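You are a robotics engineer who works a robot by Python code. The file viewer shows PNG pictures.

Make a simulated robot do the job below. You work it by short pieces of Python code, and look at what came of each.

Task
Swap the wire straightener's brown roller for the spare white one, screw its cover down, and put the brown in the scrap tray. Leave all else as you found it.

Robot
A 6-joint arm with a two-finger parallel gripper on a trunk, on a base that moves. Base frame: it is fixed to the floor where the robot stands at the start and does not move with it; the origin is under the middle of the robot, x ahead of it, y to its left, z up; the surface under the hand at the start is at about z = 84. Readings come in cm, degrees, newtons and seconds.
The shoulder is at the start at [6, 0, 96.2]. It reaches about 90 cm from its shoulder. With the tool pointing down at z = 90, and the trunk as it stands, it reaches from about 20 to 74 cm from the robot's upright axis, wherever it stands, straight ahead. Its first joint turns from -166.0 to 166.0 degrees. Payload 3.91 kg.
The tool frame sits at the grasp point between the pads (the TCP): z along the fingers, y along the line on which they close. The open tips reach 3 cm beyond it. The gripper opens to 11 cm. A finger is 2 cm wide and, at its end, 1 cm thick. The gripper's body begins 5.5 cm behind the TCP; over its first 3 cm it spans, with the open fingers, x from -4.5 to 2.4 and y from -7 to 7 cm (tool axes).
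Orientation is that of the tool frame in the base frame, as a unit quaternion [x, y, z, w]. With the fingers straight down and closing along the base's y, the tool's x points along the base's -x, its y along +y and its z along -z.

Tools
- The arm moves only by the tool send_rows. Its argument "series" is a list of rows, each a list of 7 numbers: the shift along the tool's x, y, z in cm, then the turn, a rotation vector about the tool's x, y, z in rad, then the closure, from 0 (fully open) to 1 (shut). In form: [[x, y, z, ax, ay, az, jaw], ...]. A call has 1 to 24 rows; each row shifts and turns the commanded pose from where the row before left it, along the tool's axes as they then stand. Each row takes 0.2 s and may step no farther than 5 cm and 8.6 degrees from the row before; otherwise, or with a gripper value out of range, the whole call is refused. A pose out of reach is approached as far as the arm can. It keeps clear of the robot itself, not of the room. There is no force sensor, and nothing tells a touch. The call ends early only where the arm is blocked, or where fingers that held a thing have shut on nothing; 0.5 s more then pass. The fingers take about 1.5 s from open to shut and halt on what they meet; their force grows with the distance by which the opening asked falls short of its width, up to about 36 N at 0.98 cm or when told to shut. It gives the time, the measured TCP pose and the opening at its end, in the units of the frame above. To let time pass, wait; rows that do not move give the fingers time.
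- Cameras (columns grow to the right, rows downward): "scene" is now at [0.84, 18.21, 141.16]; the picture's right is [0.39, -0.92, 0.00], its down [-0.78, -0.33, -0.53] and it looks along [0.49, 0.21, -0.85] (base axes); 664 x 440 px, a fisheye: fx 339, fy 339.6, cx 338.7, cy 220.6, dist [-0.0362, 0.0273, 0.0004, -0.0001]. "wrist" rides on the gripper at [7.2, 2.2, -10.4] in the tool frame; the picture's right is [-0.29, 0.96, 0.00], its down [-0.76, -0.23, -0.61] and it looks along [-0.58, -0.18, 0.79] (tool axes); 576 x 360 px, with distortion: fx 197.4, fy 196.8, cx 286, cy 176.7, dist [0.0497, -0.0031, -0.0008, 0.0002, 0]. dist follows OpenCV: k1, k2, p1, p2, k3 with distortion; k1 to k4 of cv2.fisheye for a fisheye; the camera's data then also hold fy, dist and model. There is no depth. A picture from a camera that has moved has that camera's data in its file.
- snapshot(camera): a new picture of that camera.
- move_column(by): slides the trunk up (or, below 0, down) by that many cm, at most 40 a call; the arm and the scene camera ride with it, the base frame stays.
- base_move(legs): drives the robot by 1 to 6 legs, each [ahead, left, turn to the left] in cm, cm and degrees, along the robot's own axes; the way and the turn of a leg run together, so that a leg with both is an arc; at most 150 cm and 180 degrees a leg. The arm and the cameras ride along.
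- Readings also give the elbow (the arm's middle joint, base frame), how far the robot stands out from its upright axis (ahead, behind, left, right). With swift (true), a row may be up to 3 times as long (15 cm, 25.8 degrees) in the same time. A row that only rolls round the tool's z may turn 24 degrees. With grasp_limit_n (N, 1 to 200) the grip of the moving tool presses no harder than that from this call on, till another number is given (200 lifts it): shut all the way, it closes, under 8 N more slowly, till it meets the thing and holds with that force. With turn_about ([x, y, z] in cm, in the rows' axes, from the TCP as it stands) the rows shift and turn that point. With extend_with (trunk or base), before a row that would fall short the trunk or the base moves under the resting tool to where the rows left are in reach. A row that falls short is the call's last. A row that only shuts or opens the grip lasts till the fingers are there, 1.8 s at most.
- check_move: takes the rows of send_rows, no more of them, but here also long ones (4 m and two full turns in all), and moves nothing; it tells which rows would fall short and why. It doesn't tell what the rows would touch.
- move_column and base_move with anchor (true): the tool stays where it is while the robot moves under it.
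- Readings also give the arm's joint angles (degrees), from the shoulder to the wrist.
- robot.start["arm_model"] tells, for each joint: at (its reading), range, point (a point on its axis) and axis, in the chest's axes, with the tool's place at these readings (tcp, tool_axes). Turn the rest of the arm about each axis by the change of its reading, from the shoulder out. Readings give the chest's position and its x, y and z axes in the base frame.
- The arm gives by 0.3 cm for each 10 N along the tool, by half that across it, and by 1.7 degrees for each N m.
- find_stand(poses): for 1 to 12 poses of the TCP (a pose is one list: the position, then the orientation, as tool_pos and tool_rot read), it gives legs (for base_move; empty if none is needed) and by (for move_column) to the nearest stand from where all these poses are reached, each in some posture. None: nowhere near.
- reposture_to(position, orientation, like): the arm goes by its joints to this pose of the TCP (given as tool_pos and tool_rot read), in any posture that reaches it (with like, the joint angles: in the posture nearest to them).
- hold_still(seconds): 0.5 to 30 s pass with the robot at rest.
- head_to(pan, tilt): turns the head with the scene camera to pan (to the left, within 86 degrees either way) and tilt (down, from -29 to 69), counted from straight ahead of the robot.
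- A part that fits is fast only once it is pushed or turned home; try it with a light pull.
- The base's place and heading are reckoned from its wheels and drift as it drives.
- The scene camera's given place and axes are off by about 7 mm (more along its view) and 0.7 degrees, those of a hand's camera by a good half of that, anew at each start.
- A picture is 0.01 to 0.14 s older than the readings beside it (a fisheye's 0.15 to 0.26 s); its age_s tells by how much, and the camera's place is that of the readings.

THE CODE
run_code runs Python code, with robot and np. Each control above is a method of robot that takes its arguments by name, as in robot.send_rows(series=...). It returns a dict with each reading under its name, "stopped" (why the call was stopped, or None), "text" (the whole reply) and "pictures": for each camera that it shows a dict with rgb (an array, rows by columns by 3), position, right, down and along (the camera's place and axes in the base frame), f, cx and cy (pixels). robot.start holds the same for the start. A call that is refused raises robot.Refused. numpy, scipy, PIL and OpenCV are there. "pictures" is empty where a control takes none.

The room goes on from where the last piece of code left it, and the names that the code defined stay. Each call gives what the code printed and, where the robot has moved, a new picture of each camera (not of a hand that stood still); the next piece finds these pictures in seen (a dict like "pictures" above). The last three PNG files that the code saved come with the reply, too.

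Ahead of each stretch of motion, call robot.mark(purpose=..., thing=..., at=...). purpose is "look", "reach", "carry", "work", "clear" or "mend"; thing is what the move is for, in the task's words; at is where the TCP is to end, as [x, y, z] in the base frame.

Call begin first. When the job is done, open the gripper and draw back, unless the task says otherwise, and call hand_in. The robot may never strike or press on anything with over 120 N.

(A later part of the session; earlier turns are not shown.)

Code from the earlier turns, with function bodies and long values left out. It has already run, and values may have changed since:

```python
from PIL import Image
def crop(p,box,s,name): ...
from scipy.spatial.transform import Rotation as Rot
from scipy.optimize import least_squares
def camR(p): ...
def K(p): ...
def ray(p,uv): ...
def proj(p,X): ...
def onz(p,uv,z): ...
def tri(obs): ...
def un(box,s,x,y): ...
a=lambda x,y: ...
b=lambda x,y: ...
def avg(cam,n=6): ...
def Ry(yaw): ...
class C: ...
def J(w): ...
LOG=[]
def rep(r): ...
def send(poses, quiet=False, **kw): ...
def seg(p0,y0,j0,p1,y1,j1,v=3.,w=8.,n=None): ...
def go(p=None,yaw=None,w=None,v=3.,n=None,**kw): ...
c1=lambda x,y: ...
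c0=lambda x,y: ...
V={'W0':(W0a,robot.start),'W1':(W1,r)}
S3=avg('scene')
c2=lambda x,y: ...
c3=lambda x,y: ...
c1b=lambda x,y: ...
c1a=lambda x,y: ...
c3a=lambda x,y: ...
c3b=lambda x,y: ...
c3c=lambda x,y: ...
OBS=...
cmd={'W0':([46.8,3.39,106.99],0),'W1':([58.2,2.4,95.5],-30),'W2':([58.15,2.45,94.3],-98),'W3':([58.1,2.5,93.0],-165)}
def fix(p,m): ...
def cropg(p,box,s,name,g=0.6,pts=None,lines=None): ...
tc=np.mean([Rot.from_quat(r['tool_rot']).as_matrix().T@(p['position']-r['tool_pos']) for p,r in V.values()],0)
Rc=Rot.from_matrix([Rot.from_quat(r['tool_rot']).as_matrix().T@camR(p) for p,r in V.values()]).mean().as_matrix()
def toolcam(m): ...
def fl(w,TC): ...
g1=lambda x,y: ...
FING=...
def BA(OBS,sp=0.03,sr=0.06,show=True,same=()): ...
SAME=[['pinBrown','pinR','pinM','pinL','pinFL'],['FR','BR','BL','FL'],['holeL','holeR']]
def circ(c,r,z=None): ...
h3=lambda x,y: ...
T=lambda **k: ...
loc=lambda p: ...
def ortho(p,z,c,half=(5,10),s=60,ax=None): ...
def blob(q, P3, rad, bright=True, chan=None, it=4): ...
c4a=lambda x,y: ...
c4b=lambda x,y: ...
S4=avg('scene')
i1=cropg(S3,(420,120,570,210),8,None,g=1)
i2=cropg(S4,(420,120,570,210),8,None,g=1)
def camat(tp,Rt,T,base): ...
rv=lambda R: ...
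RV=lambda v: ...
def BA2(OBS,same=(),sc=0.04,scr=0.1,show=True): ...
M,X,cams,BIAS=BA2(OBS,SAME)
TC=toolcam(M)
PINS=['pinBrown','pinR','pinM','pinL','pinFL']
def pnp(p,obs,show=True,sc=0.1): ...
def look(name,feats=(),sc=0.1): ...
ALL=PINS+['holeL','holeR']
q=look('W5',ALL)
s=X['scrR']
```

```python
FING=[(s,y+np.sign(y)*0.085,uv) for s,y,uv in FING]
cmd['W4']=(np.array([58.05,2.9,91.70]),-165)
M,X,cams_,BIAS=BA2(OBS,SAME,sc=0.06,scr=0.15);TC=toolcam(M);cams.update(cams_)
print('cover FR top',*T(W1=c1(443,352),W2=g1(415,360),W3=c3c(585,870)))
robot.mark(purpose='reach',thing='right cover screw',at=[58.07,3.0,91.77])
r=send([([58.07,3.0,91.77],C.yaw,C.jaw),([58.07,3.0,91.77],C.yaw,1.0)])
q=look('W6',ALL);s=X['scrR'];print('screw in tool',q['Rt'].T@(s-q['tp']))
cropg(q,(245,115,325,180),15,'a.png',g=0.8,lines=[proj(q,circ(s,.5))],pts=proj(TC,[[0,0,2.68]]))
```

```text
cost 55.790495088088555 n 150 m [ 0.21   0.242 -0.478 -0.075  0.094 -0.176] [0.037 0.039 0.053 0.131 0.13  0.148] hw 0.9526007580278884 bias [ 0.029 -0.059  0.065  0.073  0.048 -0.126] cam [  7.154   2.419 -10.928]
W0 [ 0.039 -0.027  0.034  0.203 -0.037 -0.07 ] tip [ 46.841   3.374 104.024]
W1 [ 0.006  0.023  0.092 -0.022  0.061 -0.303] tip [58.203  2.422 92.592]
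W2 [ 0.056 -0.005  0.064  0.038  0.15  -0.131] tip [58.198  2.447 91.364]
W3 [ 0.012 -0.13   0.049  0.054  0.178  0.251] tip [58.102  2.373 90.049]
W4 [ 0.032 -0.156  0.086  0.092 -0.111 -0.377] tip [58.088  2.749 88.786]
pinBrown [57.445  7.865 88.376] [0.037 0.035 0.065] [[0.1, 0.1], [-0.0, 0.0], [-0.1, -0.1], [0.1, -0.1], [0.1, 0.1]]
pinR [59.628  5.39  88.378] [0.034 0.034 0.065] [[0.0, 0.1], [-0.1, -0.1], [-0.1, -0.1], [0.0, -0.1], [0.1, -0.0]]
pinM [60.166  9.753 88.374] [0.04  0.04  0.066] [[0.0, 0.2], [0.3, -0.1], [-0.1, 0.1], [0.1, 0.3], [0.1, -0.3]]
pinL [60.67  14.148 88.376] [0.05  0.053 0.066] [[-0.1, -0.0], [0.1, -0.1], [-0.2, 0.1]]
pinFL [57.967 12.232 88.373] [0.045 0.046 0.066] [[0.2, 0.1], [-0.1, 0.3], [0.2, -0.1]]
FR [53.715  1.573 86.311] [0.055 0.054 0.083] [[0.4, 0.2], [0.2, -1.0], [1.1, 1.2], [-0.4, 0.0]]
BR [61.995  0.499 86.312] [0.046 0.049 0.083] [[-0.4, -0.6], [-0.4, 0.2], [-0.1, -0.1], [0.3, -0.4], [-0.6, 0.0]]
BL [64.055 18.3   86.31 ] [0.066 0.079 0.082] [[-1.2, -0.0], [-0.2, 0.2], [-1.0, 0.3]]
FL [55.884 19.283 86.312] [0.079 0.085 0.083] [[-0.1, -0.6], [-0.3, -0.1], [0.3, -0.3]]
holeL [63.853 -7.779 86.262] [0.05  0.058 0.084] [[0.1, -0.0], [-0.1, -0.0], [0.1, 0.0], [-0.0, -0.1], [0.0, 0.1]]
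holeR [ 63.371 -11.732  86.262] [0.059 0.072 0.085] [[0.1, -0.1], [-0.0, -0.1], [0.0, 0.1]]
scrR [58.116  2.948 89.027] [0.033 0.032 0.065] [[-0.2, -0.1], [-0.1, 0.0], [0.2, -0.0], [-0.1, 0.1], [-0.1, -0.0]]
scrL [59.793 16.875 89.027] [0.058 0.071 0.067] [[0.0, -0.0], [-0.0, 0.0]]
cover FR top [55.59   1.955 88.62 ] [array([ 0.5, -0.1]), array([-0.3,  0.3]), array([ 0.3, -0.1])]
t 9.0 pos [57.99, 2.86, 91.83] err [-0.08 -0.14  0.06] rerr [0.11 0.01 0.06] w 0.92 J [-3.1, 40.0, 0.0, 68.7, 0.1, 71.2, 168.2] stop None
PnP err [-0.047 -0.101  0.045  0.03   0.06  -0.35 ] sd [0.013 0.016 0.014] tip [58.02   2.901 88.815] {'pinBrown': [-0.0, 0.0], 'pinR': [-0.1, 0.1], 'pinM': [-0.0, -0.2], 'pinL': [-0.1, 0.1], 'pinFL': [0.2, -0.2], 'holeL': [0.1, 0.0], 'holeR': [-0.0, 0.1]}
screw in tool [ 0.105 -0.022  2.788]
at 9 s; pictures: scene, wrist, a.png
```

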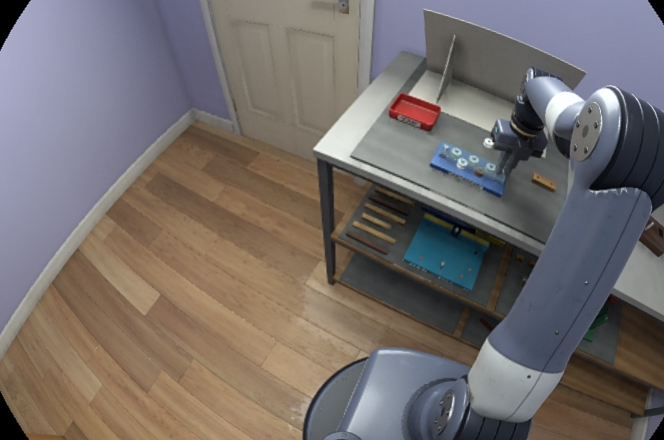

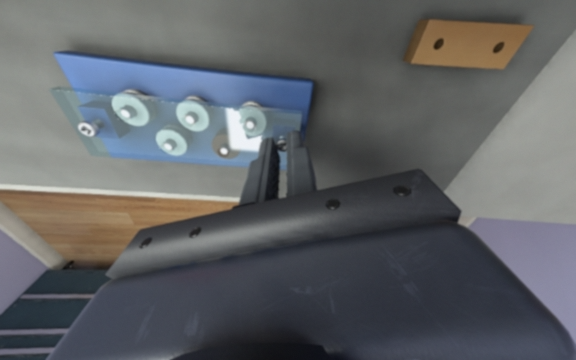

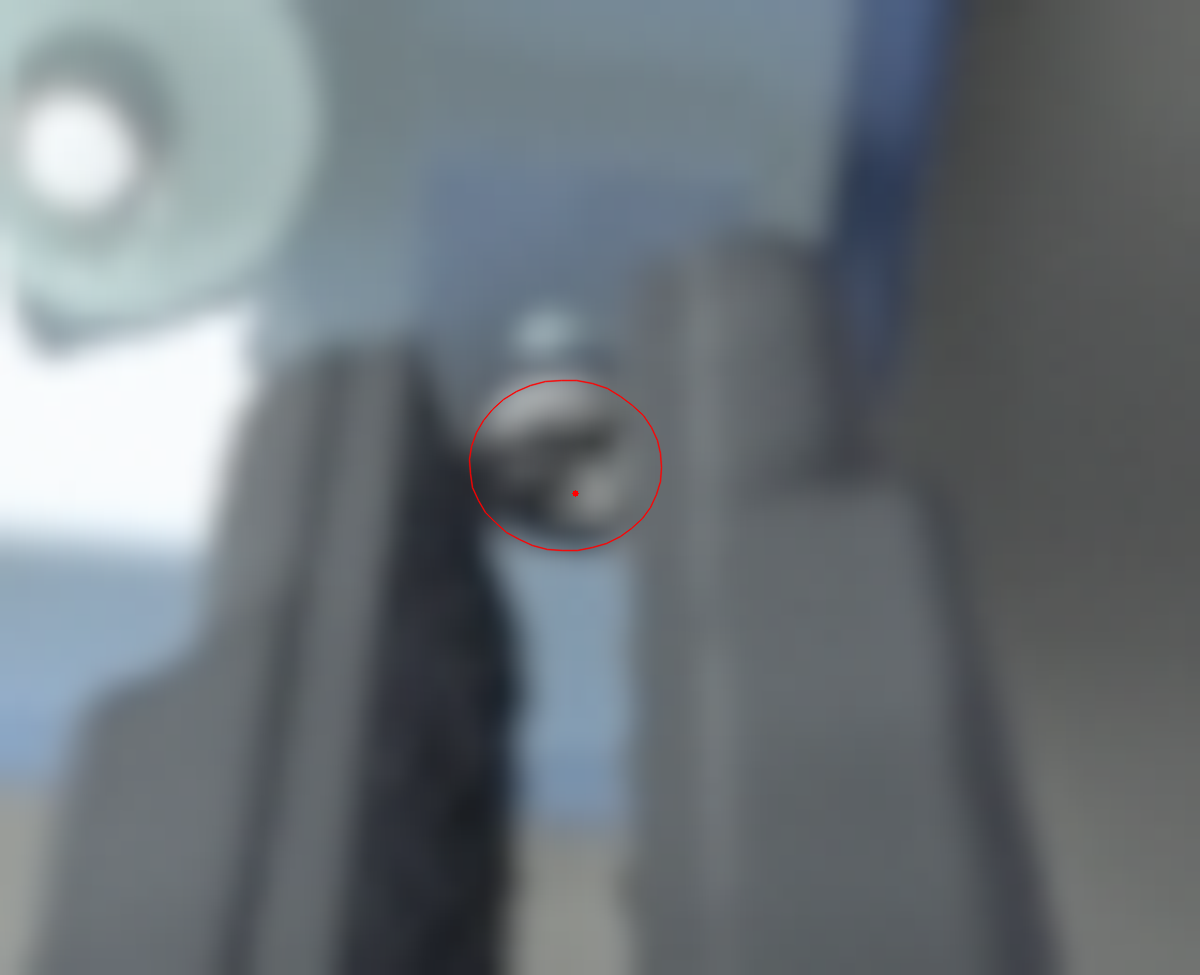

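```python
def roll(yaw,step=22.,jaw=None,**kw):
    n=int(np.ceil(abs(yaw-C.yaw)/step));y0=C.yaw;j=C.jaw if jaw is None else jaw
    rows=[[0,0,0,0,0,float(-np.radians((yaw-y0)/n)),j] for k in range(n)]
    r=robot.send_rows(series=rows,**kw);C.yaw=yaw;C.R=Ry(yaw);C.jaw=j;LOG.append(r);rep(r)
    if r['stopped']: print(r['text'])
    return r
robot.mark(purpose='work',thing='right cover screw',at=C.p.tolist())
r=roll(-145,10)
q=look('W7',ALL);print('screw in tool',q['Rt'].T@(s-q['tp']))
cropg(q,(245,115,325,180),15,'a.png',g=0.8,lines=[proj(q,circ(s,.5))])
```

```text
t 9.8 pos [58.02, 2.83, 91.83] err [-0.05 -0.17  0.06] rerr [ 0.01  0.36 -0.2 ] w 0.91 J [-3.2, 40.3, 0.0, 68.3, -0.1, 71.7, 148.4] stop None
PnP err [-0.022 -0.108  0.053 -0.101  0.271 -1.346] sd [0.013 0.015 0.017] tip [58.034  2.887 88.823] {'pinR': [-0.0, 0.1], 'pinM': [0.1, -0.4], 'pinL': [-0.2, 0.0], 'pinFL': [0.3, -0.1], 'holeL': [0.0, 0.1], 'holeR': [-0.1, 0.1]}
screw in tool [ 0.101 -0.005  2.796]
at 10 s; pictures: scene, wrist, a.png
```

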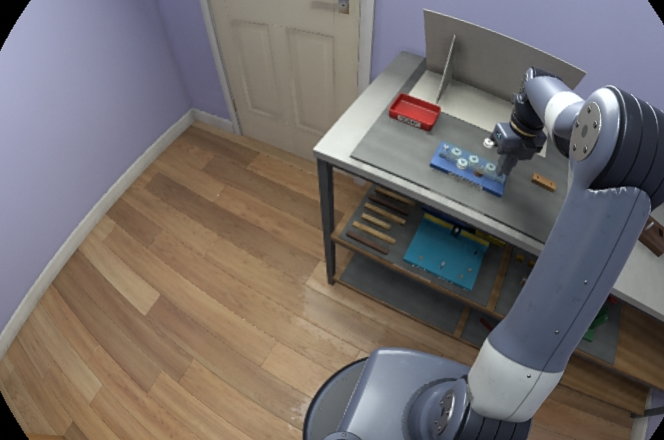

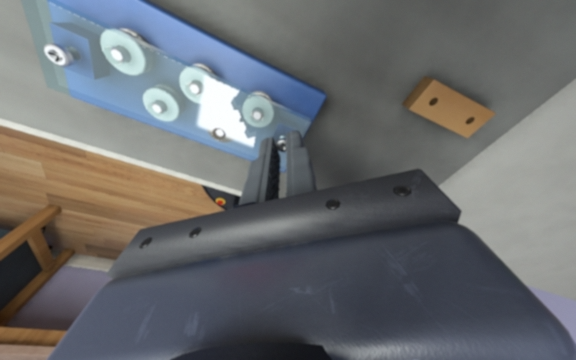

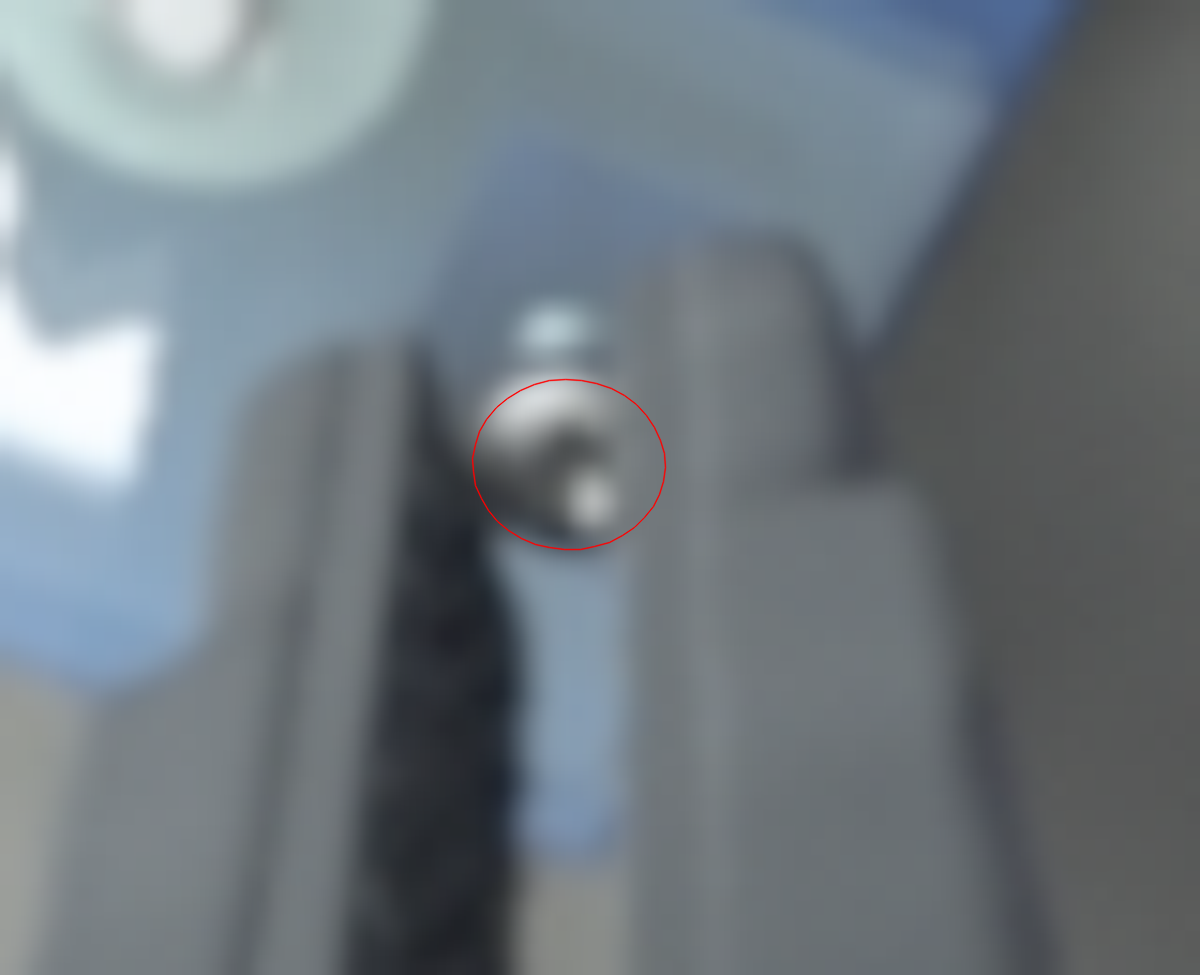

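```python
r=roll(170,22.5)
q=look('W8',ALL);print('screw in tool',q['Rt'].T@(s-q['tp']))
cropg(q,(245,115,325,180),15,'a.png',g=0.8,lines=[proj(q,circ(s,.5))])
```

```text
t 12.9 pos [57.98, 2.96, 91.93] err [-0.09 -0.04  0.16] rerr [0.13 0.22 0.02] w 0.91 J [-3.2, 40.2, 0.0, 68.3, 0.2, 71.6, -166.9] stop None
PnP err [ 0.038 -0.106  0.134 -0.003  0.184 -0.541] sd [0.033 0.03  0.042] tip [58.098  2.894 88.904] {'pinBrown': [-0.1, 0.5], 'pinR': [0.2, 0.6], 'pinM': [0.1, -0.2], 'pinL': [-0.1, -0.4], 'pinFL': [-0.2, -0.4]}
screw in tool [ 0.007 -0.056  2.877]
at 13 s; pictures: scene, wrist, a.png
```

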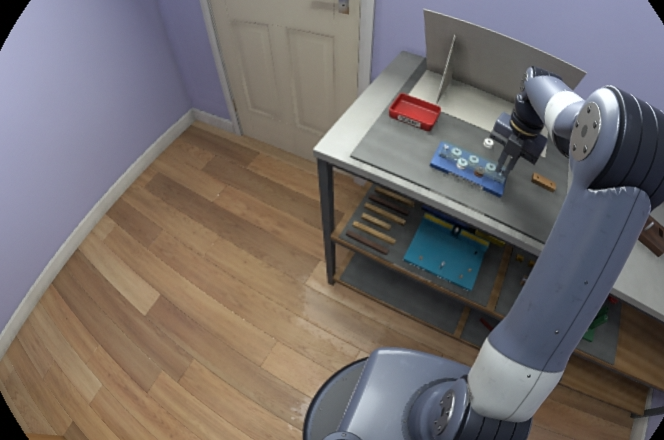

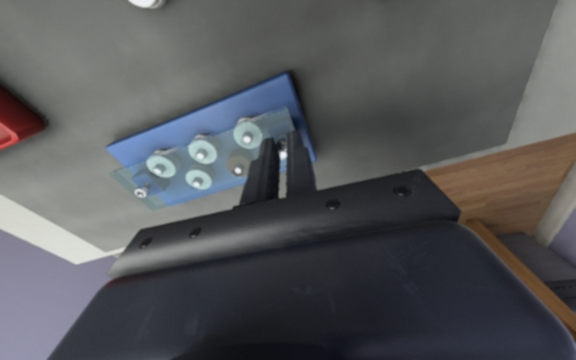

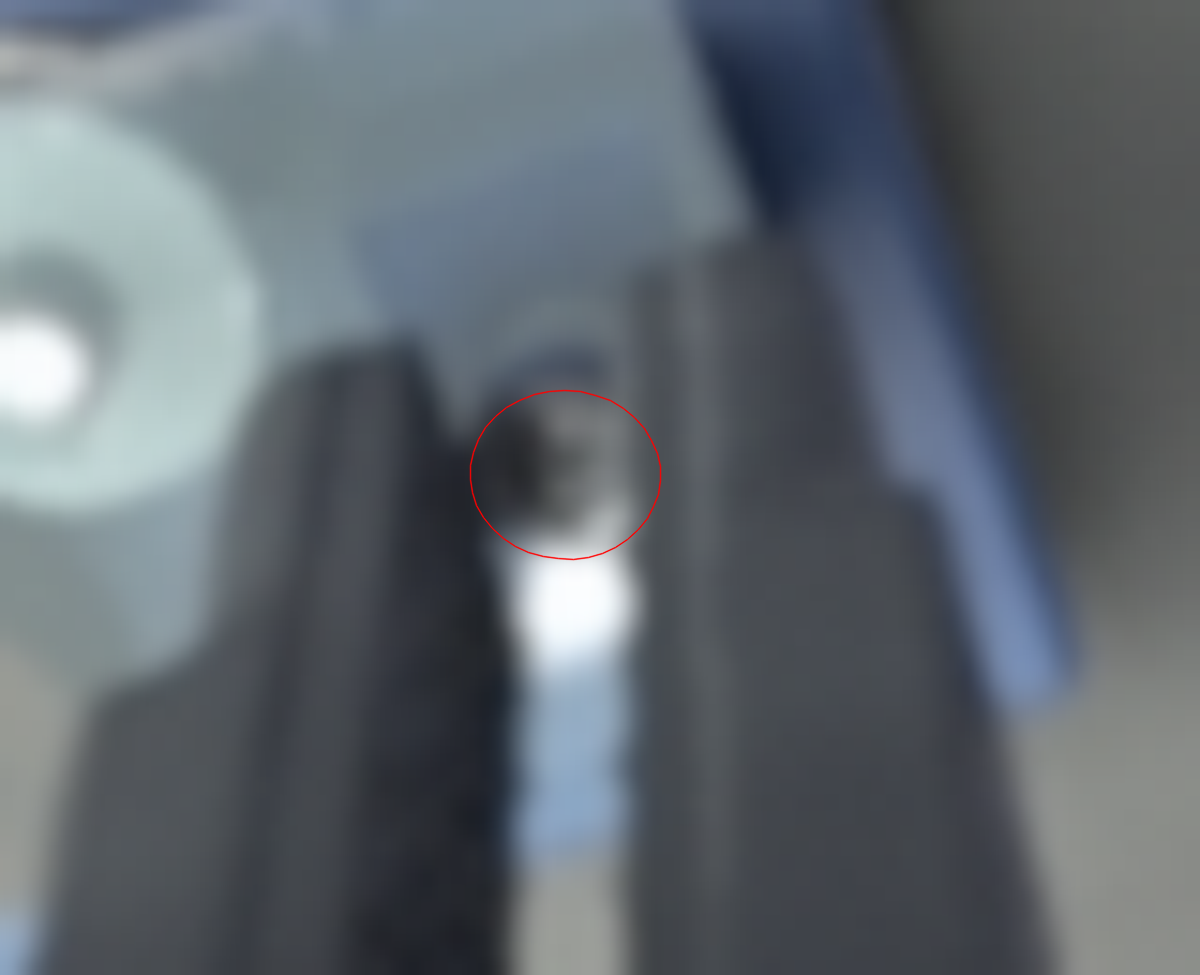

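```python
def rollrows(y0,y1,j,step=22.5):
    n=int(np.ceil(abs(y1-y0)/step));return [[0,0,0,0,0,float(-np.radians((y1-y0)/n)),j] for k in range(n)]
def raw(rows,quiet=False,**kw):
    r=robot.send_rows(series=[[float(t) for t in a] for a in rows],**kw)
    for a in rows:
        C.p=C.p+C.R@np.array(a[:3],float);C.R=C.R@Rot.from_rotvec(a[3:6]).as_matrix();C.yaw-=np.degrees(a[5]);C.jaw=a[6]
    LOG.append(r)
    if not quiet: rep(r)
    if r['stopped']: print(r['text']);raise RuntimeError('stopped')
    return r
def shift(d,j,R=None): return [*((C.R if R is None else R).T@np.array(d,float)),0,0,0,j]
OP=J(1.8)
def stroke(y0,y1,pg,**kw):
    # open, wind back to y0 and settle at pg, shut, turn to y1
    d=np.array(pg)-C.p
    rows=[[0,0,0,0,0,0,OP]]+([shift(d,OP)] if np.linalg.norm(d)>1e-3 else [])+rollrows(C.yaw,y0,OP)+[[0,0,0,0,0,0,1]]
    r=raw(rows,**kw)
    assert 0.8<r['grip_width']<1.05
    return raw(rollrows(y0,y1,1))
robot.mark(purpose='work',thing='right cover screw',at=[58.1,3.02,92.1])
r=stroke(-165,170,[58.11,3.02,91.80])
r=raw([shift([0,0,0.3],1)])
q=look('W9',ALL);print('screw in tool',q['Rt'].T@(s-q['tp']))
```

```text
t 17.7 pos [58.25, 2.95, 91.79] err [ 0.14 -0.07 -0.01] rerr [ 0.07  0.36 -0.07] w 0.95 J [-3.1, 40.5, 0.0, 67.9, 0.2, 71.8, 168.2] stop None
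t 21.2 pos [58.09, 2.9, 91.85] err [-0.02 -0.12  0.05] rerr [0.   0.   0.13] w 0.95 J [-3.1, 40.2, 0.0, 68.2, 0.0, 71.4, -167.1] stop None
t 21.5 pos [58.09, 2.9, 91.85] err [-0.02 -0.12 -0.25] rerr [0.   0.   0.13] w 0.95 J [-3.2, 40.1, 0.0, 68.3, 0.1, 71.3, -166.9] stop None
PnP err [ 0.111 -0.112 -0.232 -0.061  0.007 -0.064] sd [0.023 0.026 0.041] tip [58.221  2.905 88.868] {'pinBrown': [-0.1, 0.1], 'pinR': [-0.0, 0.1], 'pinM': [0.1, -0.1], 'pinL': [-0.1, -0.1], 'pinFL': [0.2, -0.2]}
screw in tool [-0.111 -0.024  2.841]
at 22 s; pictures: scene, wrist
```

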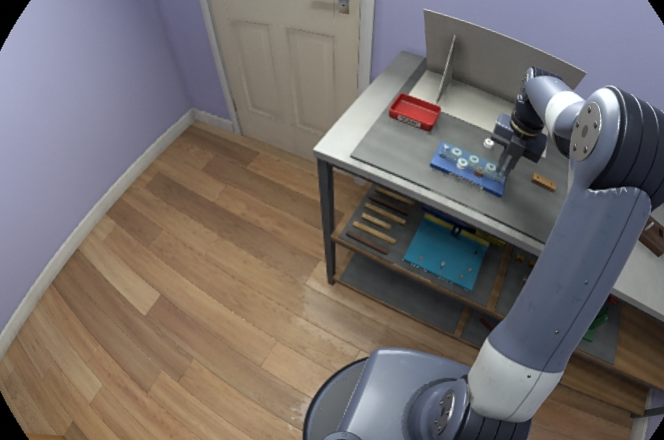

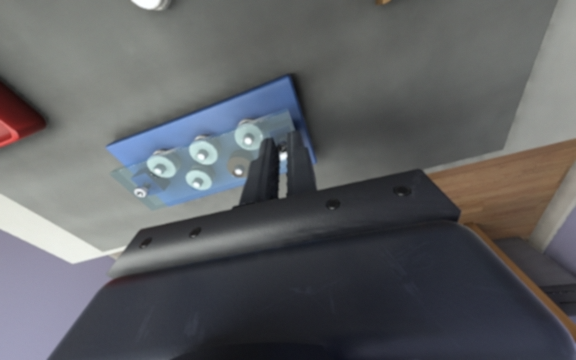

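```python
r1=stroke(-165,170,[58.06,3.04,91.86])
r=raw([shift([0,0,0.3],1)])
q=look('W10',ALL);print('screw in tool',q['Rt'].T@(s-q['tp']))
cropg(q,(245,115,325,180),15,'a.png',g=0.7,lines=[proj(q,circ(s,.5))])
```

```text
t 26.1 pos [58.14, 3.0, 91.85] err [ 0.08 -0.04 -0.01] rerr [ 0.13 -0.1  -0.18] w 0.94 J [-3.1, 40.2, 0.0, 68.4, 0.3, 71.3, 168.2] stop None
t 29.6 pos [58.23, 2.97, 91.86] err [ 0.17 -0.07  0.  ] rerr [-0.13 -0.22  0.13] w 0.94 J [-3.3, 40.1, 0.0, 68.4, -0.2, 71.4, -166.8] stop None
t 29.9 pos [58.23, 2.97, 91.86] err [ 0.17 -0.07 -0.3 ] rerr [-0.12 -0.1   0.02] w 0.94 J [-3.3, 40.1, 0.0, 68.3, -0.2, 71.5, -166.8] stop None
PnP err [ 0.094 -0.111 -0.249 -0.259  0.043 -0.032] sd [0.024 0.026 0.042] tip [58.152  2.915 88.911] {'pinBrown': [0.0, 0.2], 'pinR': [0.1, 0.3], 'pinM': [-0.1, -0.2], 'pinL': [0.0, -0.1], 'pinFL': [0.1, -0.3]}
screw in tool [-0.041 -0.026  2.884]
at 30 s; pictures: scene, wrist, a.png
```

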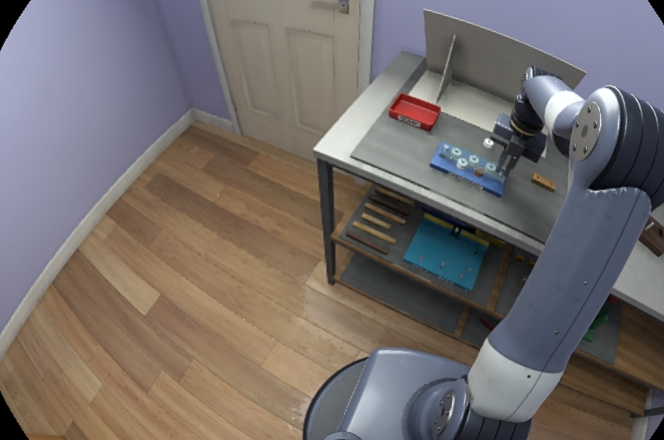

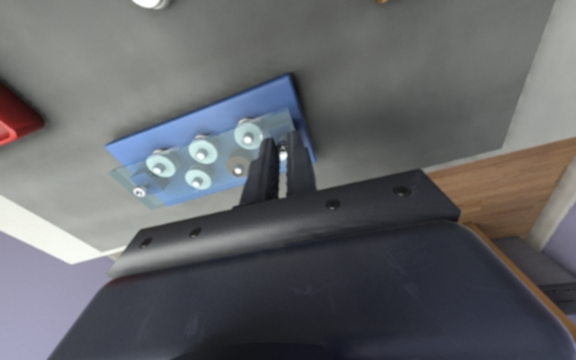

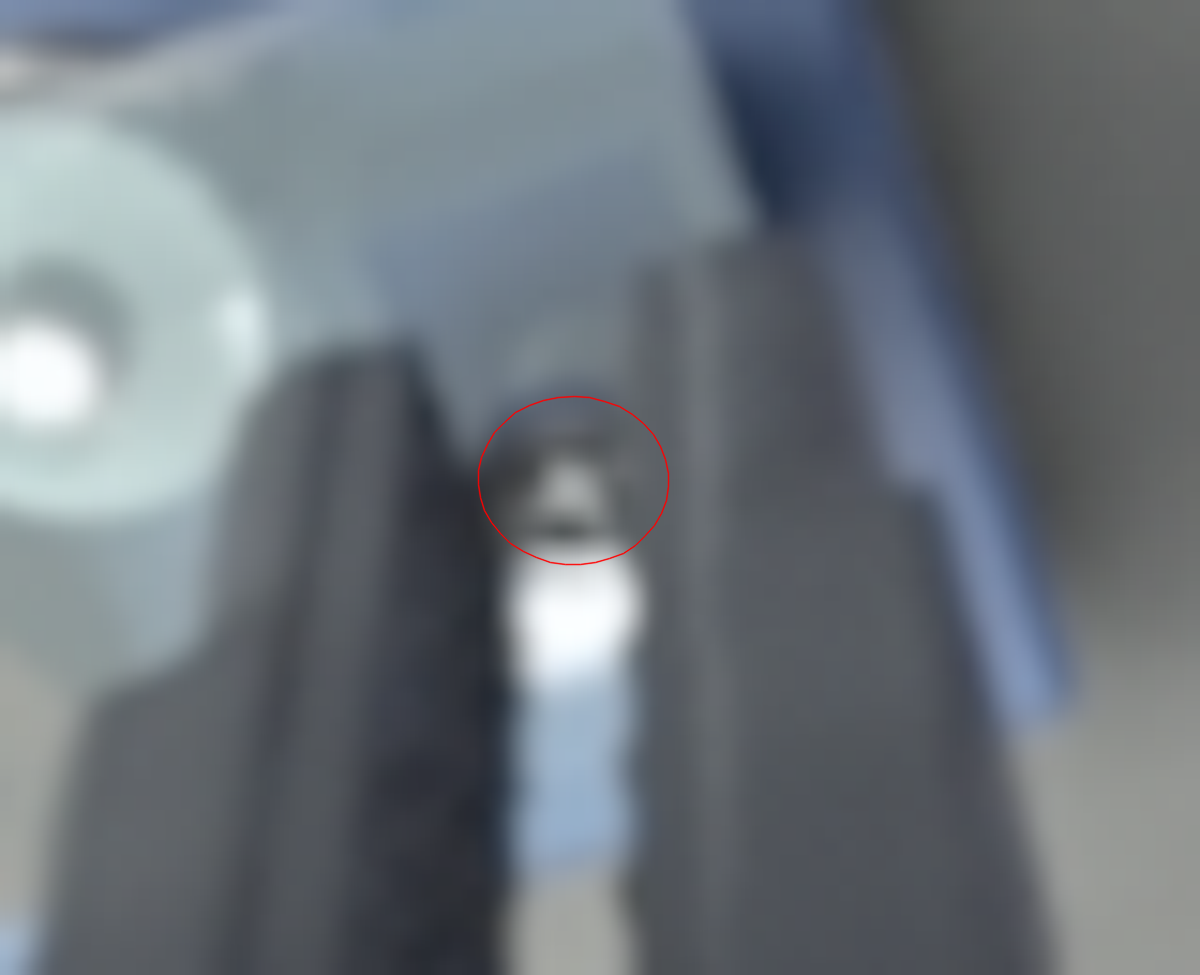

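```python
r=raw([[0,0,0,0,0,0,OP],shift(np.array([58.06,3.04,91.88])-C.p,OP)]+rollrows(C.yaw,-165,OP))
q=look('W11',ALL);print('screw in tool',q['Rt'].T@(s-q['tp']))
cropg(q,(245,115,325,180),15,'a.png',g=0.7,lines=[proj(q,circ(s,.5)),proj(q,circ(s,.5,s[2]+.28))])
```

```text
t 34.0 pos [58.27, 2.93, 91.81] err [ 0.21 -0.11 -0.07] rerr [-0.13  0.1  -0.3 ] w 1.86 J [-3.2, 40.3, 0.0, 68.1, 0.0, 71.6, 168.5] stop None
PnP err [ 0.142 -0.124  0.033 -0.111  0.16  -0.512] sd [0.013 0.016 0.015] tip [58.194  2.91  88.913] {'pinBrown': [-0.1, 0.2], 'pinR': [-0.1, 0.1], 'pinM': [0.0, -0.3], 'pinL': [-0.0, 0.1], 'pinFL': [0.2, -0.2], 'holeL': [0.1, 0.0], 'holeR': [-0.0, 0.1]}
screw in tool [-0.066 -0.056  2.886]
at 34 s; pictures: scene, wrist, a.png
```

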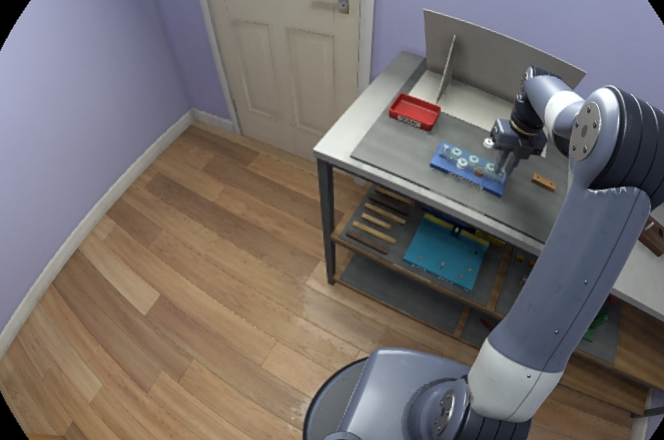

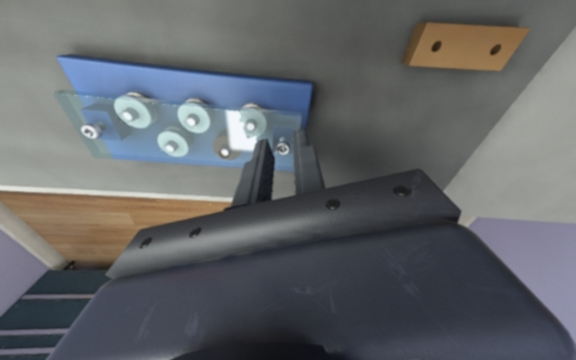

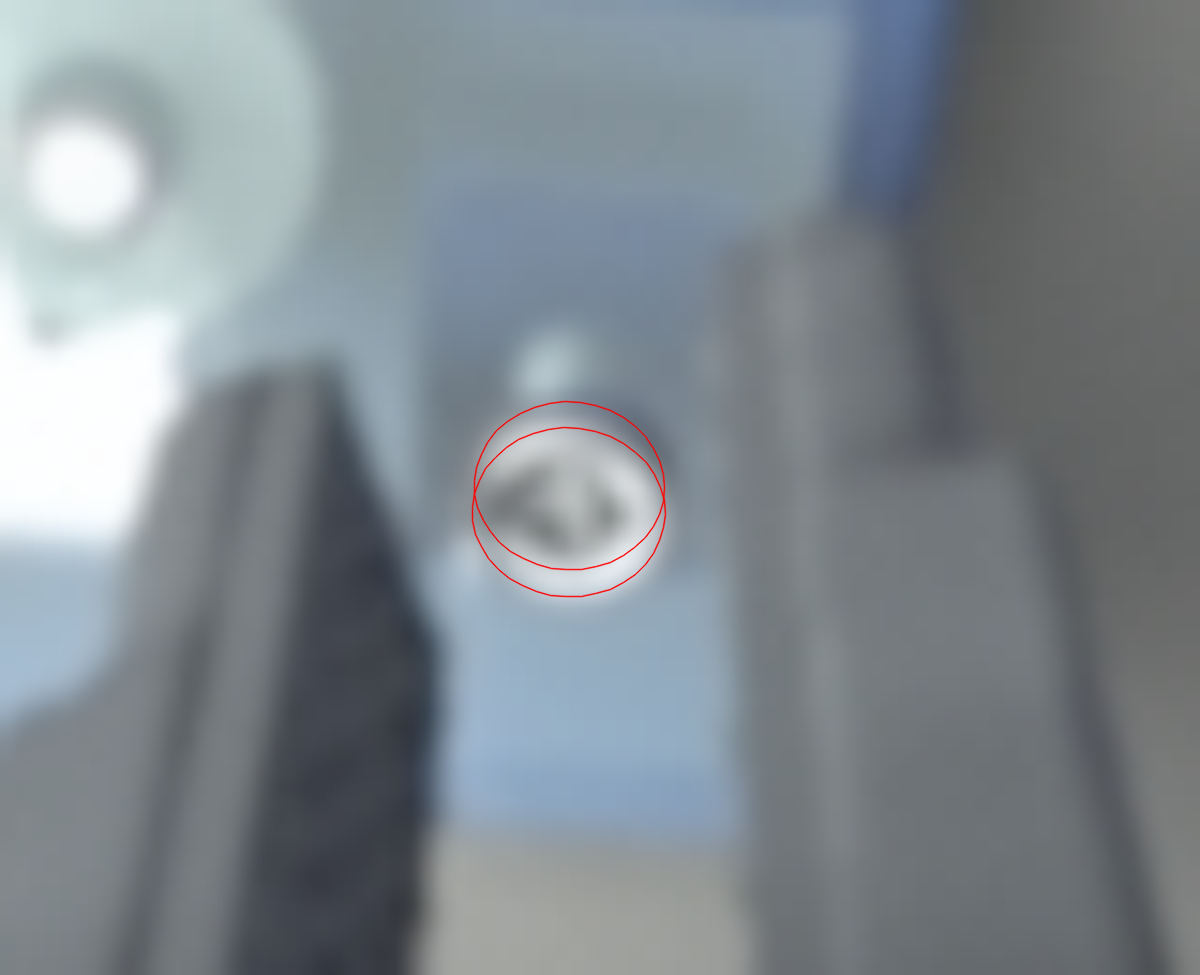

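```python
r1=raw([[0,0,0,0,0,0,1]]+rollrows(-165,170,1))
r=raw([shift([0,0,0.3],1)])
print('rise',r['tool_pos'][2]-r1['tool_pos'][2])
q=look('W12',ALL);print('screw in tool',q['Rt'].T@(s-q['tp']))
```

```text
t 38.1 pos [58.25, 2.97, 91.91] err [ 0.19 -0.07  0.03] rerr [-0.23  0.02  0.13] w 0.95 J [-3.3, 40.2, 0.0, 68.1, -0.2, 71.7, -166.7] stop None
t 38.5 pos [58.25, 2.96, 91.91] err [ 0.19 -0.08 -0.27] rerr [-0.22  0.13  0.13] w 0.95 J [-3.3, 40.2, 0.0, 68.0, -0.2, 71.9, -166.8] stop None
rise 0.0
PnP err [ 0.122 -0.121 -0.188 -0.296  0.205 -0.031] sd [0.024 0.028 0.046] tip [58.171  2.903 88.992] {'pinBrown': [-0.0, 0.2], 'pinR': [-0.1, 0.2], 'pinM': [-0.0, -0.1], 'pinL': [0.0, -0.1], 'pinFL': [0.1, -0.4]}
screw in tool [-0.062 -0.034  2.965]
at 39 s; pictures: scene, wrist
```

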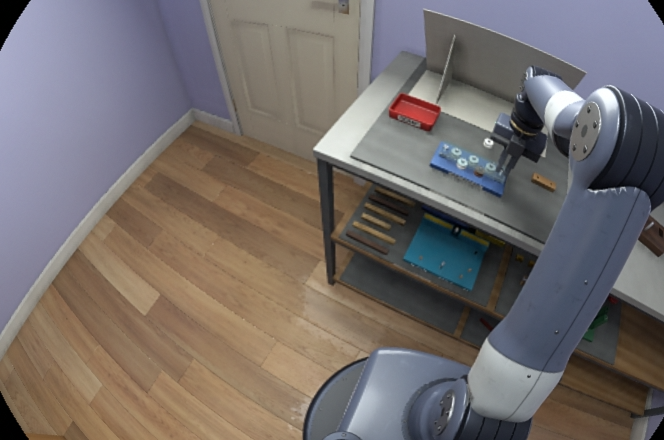

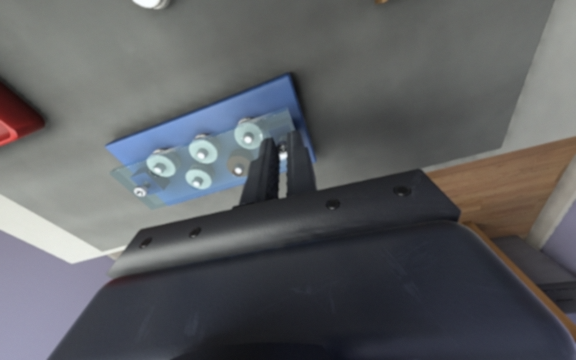

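```python
r1=stroke(-165,170,[58.01,3.04,91.9])
r=raw([shift([0,0,0.3],1)])
print('rise',r['tool_pos'][2]-r1['tool_pos'][2])
q=look('W13',ALL);print('screw in tool',q['Rt'].T@(s-q['tp']))
cropg(q,(245,115,325,180),15,'a.png',g=0.7,lines=[proj(q,circ(s,.5,s[2]+.46))])
```

```text
t 43.3 pos [58.04, 3.01, 91.97] err [ 0.03 -0.03  0.07] rerr [ 0.08  0.24 -0.07] w 0.95 J [-3.2, 40.1, 0.0, 68.4, 0.1, 71.6, 168.2] stop None
t 46.7 pos [58.11, 2.95, 92.02] err [ 0.1  -0.09  0.12] rerr [ 0.01  0.11 -0.1 ] w 0.95 J [-3.1, 40.1, 0.0, 68.3, 0.2, 71.7, -166.9] stop None
t 47.1 pos [58.12, 2.94, 92.03] err [ 0.11 -0.1  -0.17] rerr [0.26 0.32 0.13] w 0.95 J [-3.1, 40.1, 0.0, 68.2, 0.2, 71.9, -167.0] stop None
rise 0.010000000000005116
PnP err [ 0.089 -0.133 -0.199 -0.034  0.246 -0.092] sd [0.023 0.026 0.04 ] tip [58.086  2.905 89.001] {'pinBrown': [-0.1, 0.3], 'pinR': [0.0, 0.3], 'pinM': [-0.1, -0.2], 'pinL': [0.1, -0.1], 'pinFL': [0.1, -0.4]}
screw in tool [ 0.022 -0.048  2.974]
at 47 s; pictures: scene, wrist, a.png
```

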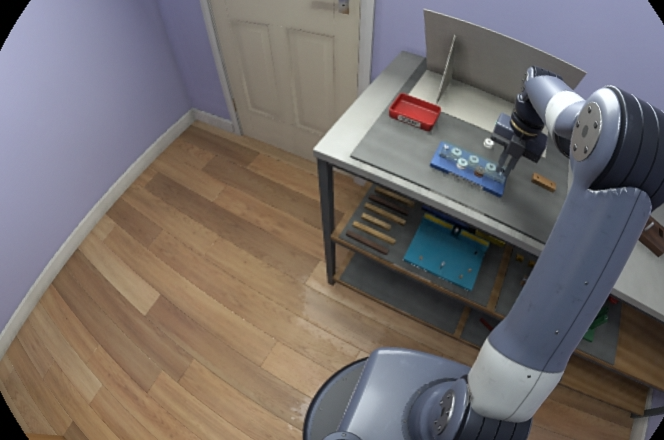

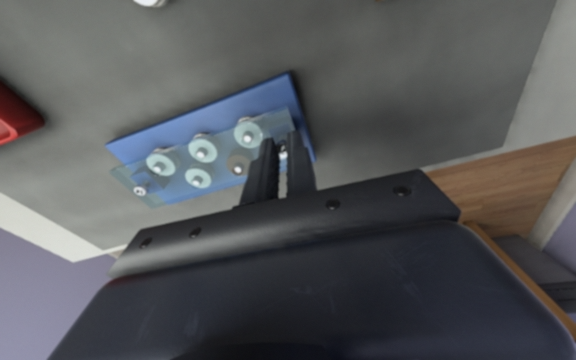

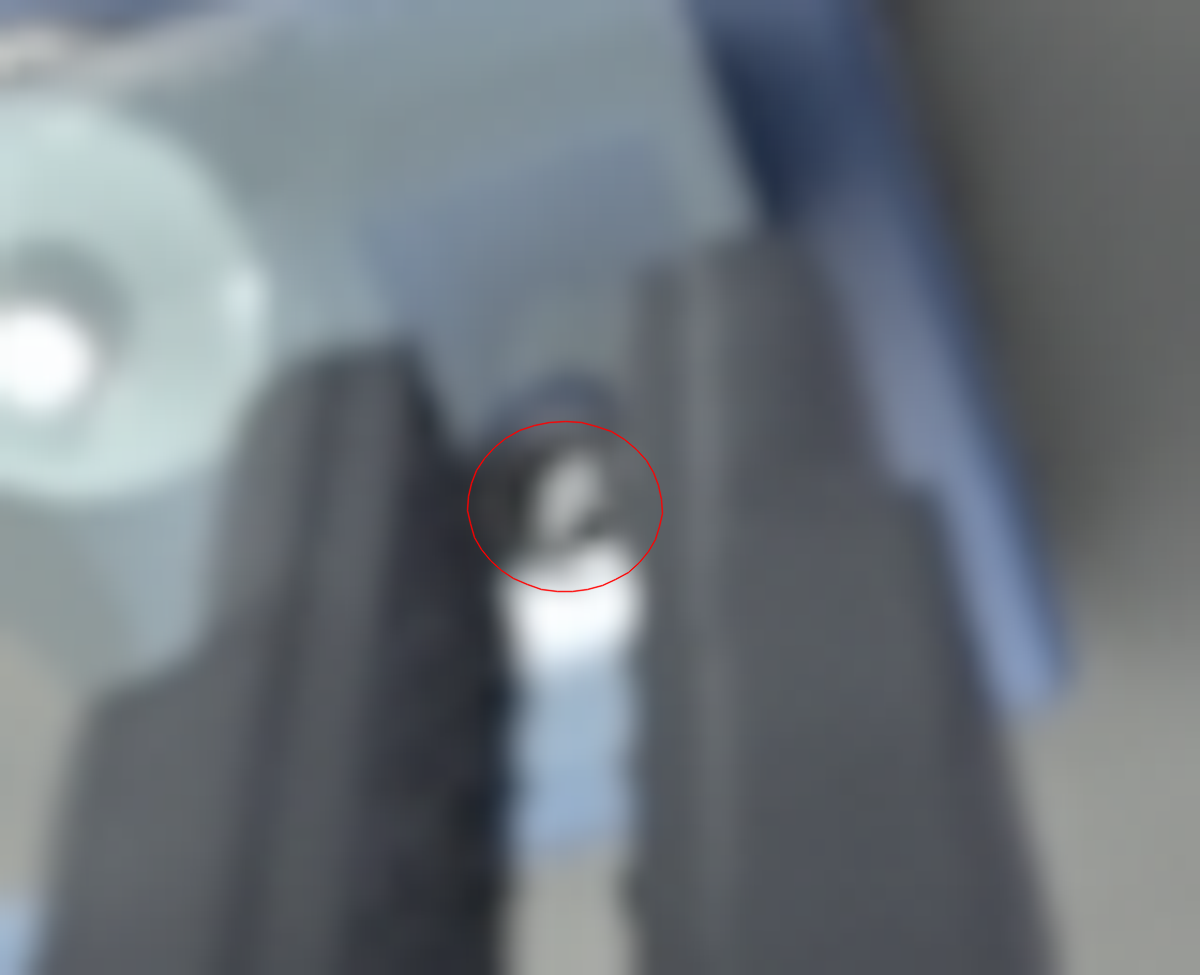

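```python
NS=5
for zg in (91.97,92.06):
    r1=stroke(-165,170,[58.02,3.05,zg]);NS+=1
    r=raw([shift([0,0,0.3],1)])
    rise=r['tool_pos'][2]-r1['tool_pos'][2];print(NS,'rise',rise)
    q=look('W%d'%(NS+8),ALL);print('screw in tool',q['Rt'].T@(s-q['tp']))
    if rise>0.1: break
cropg(q,(245,115,325,180),15,'a.png',g=0.7,lines=[proj(q,circ(s,.5,s[2]+.093*NS+rise))])
```

```text
t 51.9 pos [57.99, 2.95, 92.08] err [-0.03 -0.1   0.11] rerr [ 0.14 -0.21 -0.18] w 0.94 J [-3.1, 39.9, 0.0, 68.4, 0.2, 71.4, 168.3] stop None
t 55.3 pos [57.97, 3.05, 92.17] err [-0.05  0.    0.2 ] rerr [-0.24 -0.09 -0.1 ] w 0.94 J [-3.4, 40.0, 0.0, 68.3, -0.2, 71.7, -166.5] stop None
t 55.8 pos [58.05, 2.97, 92.19] err [ 0.03 -0.08 -0.08] rerr [-0.23  0.02 -0.33] w 0.94 J [-3.4, 39.9, 0.0, 68.2, -0.2, 71.9, -166.3] stop None
6 rise 0.01999999999999602
PnP err [ 0.089 -0.107 -0.101 -0.356  0.047 -0.351] sd [0.024 0.027 0.042] tip [58.107  2.925 89.169] {'pinBrown': [-0.1, 0.2], 'pinR': [0.0, 0.4], 'pinM': [-0.1, -0.2], 'pinL': [0.1, -0.2], 'pinFL': [0.1, -0.3]}
screw in tool [ 0.005 -0.026  3.142]
t 60.6 pos [58.1, 3.24, 92.06] err [0.08 0.19 0.  ] rerr [-0.03  0.23 -0.07] w 0.94 J [-3.3, 40.1, 0.0, 68.0, 0.0, 72.0, 168.4] stop None
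t 64.1 pos [58.09, 3.21, 92.09] err [0.07 0.16 0.03] rerr [-0.02 -0.23  0.24] w 0.94 J [-3.2, 39.9, 0.0, 68.4, 0.0, 71.5, -167.0] stop None
t 64.6 pos [58.13, 2.91, 92.42] err [ 0.11 -0.14  0.06] rerr [ 0.09 -0.24  0.13] w 0.94 J [-3.2, 39.6, 0.0, 68.3, 0.0, 71.9, -166.9] stop None
7 rise 0.3299999999999983
PnP err [ 0.081 -0.146  0.048 -0.094 -0.06  -0.085] sd [0.022 0.026 0.039] tip [58.104  2.899 89.408] {'pinBrown': [-0.1, 0.2], 'pinR': [-0.0, 0.2], 'pinM': [0.0, -0.1], 'pinL': [-0.1, -0.1], 'pinFL': [0.2, -0.3]}
screw in tool [ 0.003 -0.051  3.381]
at 65 s; pictures: scene, wrist, a.png
```

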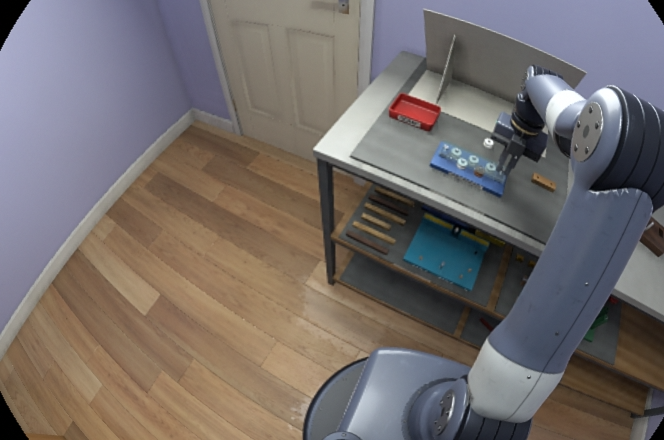

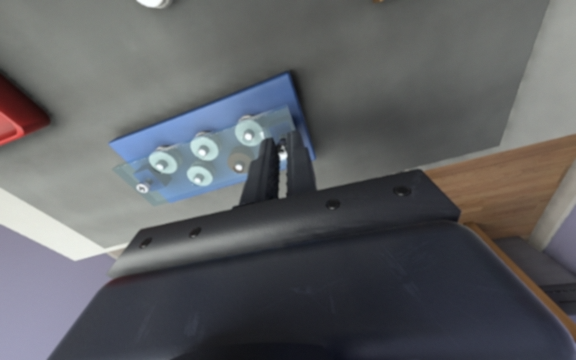

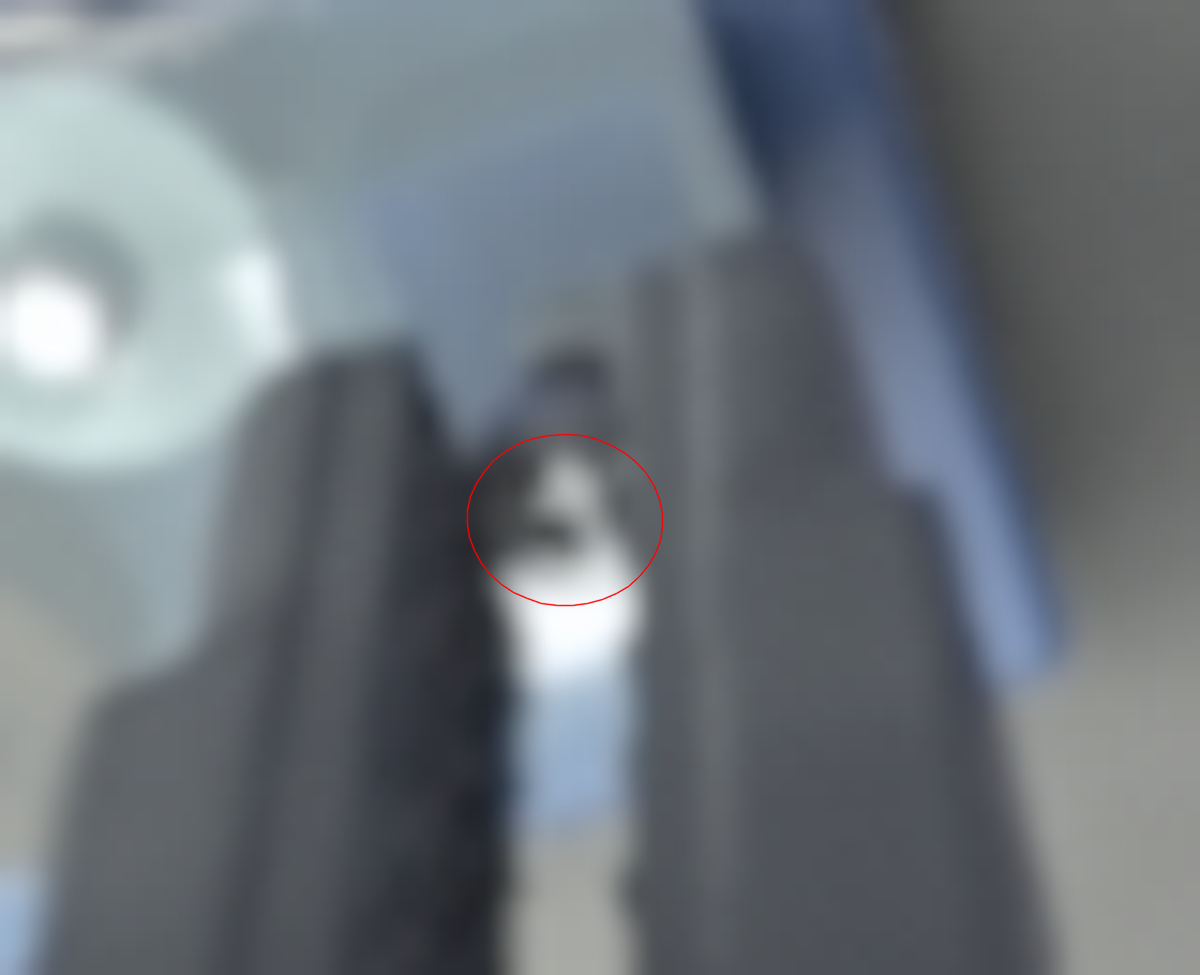

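```python
def path(wps,yaw=None,w=None,v=3.5,n=None,yr=(0,1),jr=(0,1),rad=2.,jaw=None):
    # rounded polyline from the present pose; yaw and jaw change over the given row fractions
    pts=[C.p.copy()]+[np.array(a,float) for a in wps];D=[pts[0]]
    for a,b_,c in zip(pts[:-2],pts[1:-1],pts[2:]):
        r0=min(rad,np.linalg.norm(a-b_)*0.45);r1=min(rad,np.linalg.norm(c-b_)*0.45)
        A=b_+(a-b_)/np.linalg.norm(a-b_)*r0;B=b_+(c-b_)/np.linalg.norm(c-b_)*r1
        D+=[(1-t)**2*A+2*t*(1-t)*b_+t*t*B for t in np.linspace(0,1,12)]
    D=np.array(D+[pts[-1]]);L=np.r_[0,np.cumsum(np.linalg.norm(np.diff(D,axis=0),axis=1))]
    yaw=C.yaw if yaw is None else yaw;j=C.jaw if w is None else J(w)
    if n is None: n=int(np.ceil(max(3,L[-1]/v*1.45,abs(yaw-C.yaw)/8.4/(yr[1]-yr[0]))))
    out=[]
    for k in range(1,n+1):
        t=k/n;sv=(0.12*t+0.88*(3*t*t-2*t**3))*L[-1]
        f=lambda ab:np.clip((t-ab[0])/(ab[1]-ab[0]),0,1)
        out.append((np.array([np.interp(sv,L,D[:,i]) for i in range(3)]),C.yaw+(yaw-C.yaw)*f(yr),C.jaw+(j-C.jaw)*f(jr)))
    return out
h=X['holeR'];tg=[h[0]-0.06,h[1]-0.0,91.3]
robot.mark(purpose='carry',thing='right cover screw',at=[tg[0],tg[1],89.5])
ps=path([[58.02,3.05,94.8],[62.0,-8,94.0],tg],yaw=83,n=14,yr=(0.22,1))
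r=send(ps)
q=look('P1',['holeL']+PINS)
print('hole in tool',q['Rt'].T@(h-q['tp']))
def tcirc(z,r,c=(0,0)): return proj(TC,circ([c[0],c[1],z],r))
cropg(q,(245,100,325,180),15,'a.png',g=0.7,lines=[proj(q,circ(h,.35)),tcirc(2.5,.5),tcirc(4.3,.3)])
cropg(q,(245,100,325,180),15,'b.png',g=0.7)
```

```text
t 67.8 pos [63.37, -11.95, 91.13] err [ 0.06 -0.22 -0.17] rerr [ 0.    0.   -0.13] w 0.94 J [11.7, 50.7, 0.0, 51.0, 0.0, 78.3, -94.7] stop None
PnP err [ 0.081 -0.16   0.084  0.202  0.104 -0.119] sd [0.05  0.067 0.054] tip [ 63.386 -11.882  88.384] {'pinBrown': [1.1, 0.6], 'pinR': [-1.5, -0.2], 'pinM': [1.7, 0.3], 'pinFL': [-1.8, -0.2]}
hole in tool [-0.14   0.029  5.123]
at 68 s; pictures: scene, wrist, a.png, b.png
```

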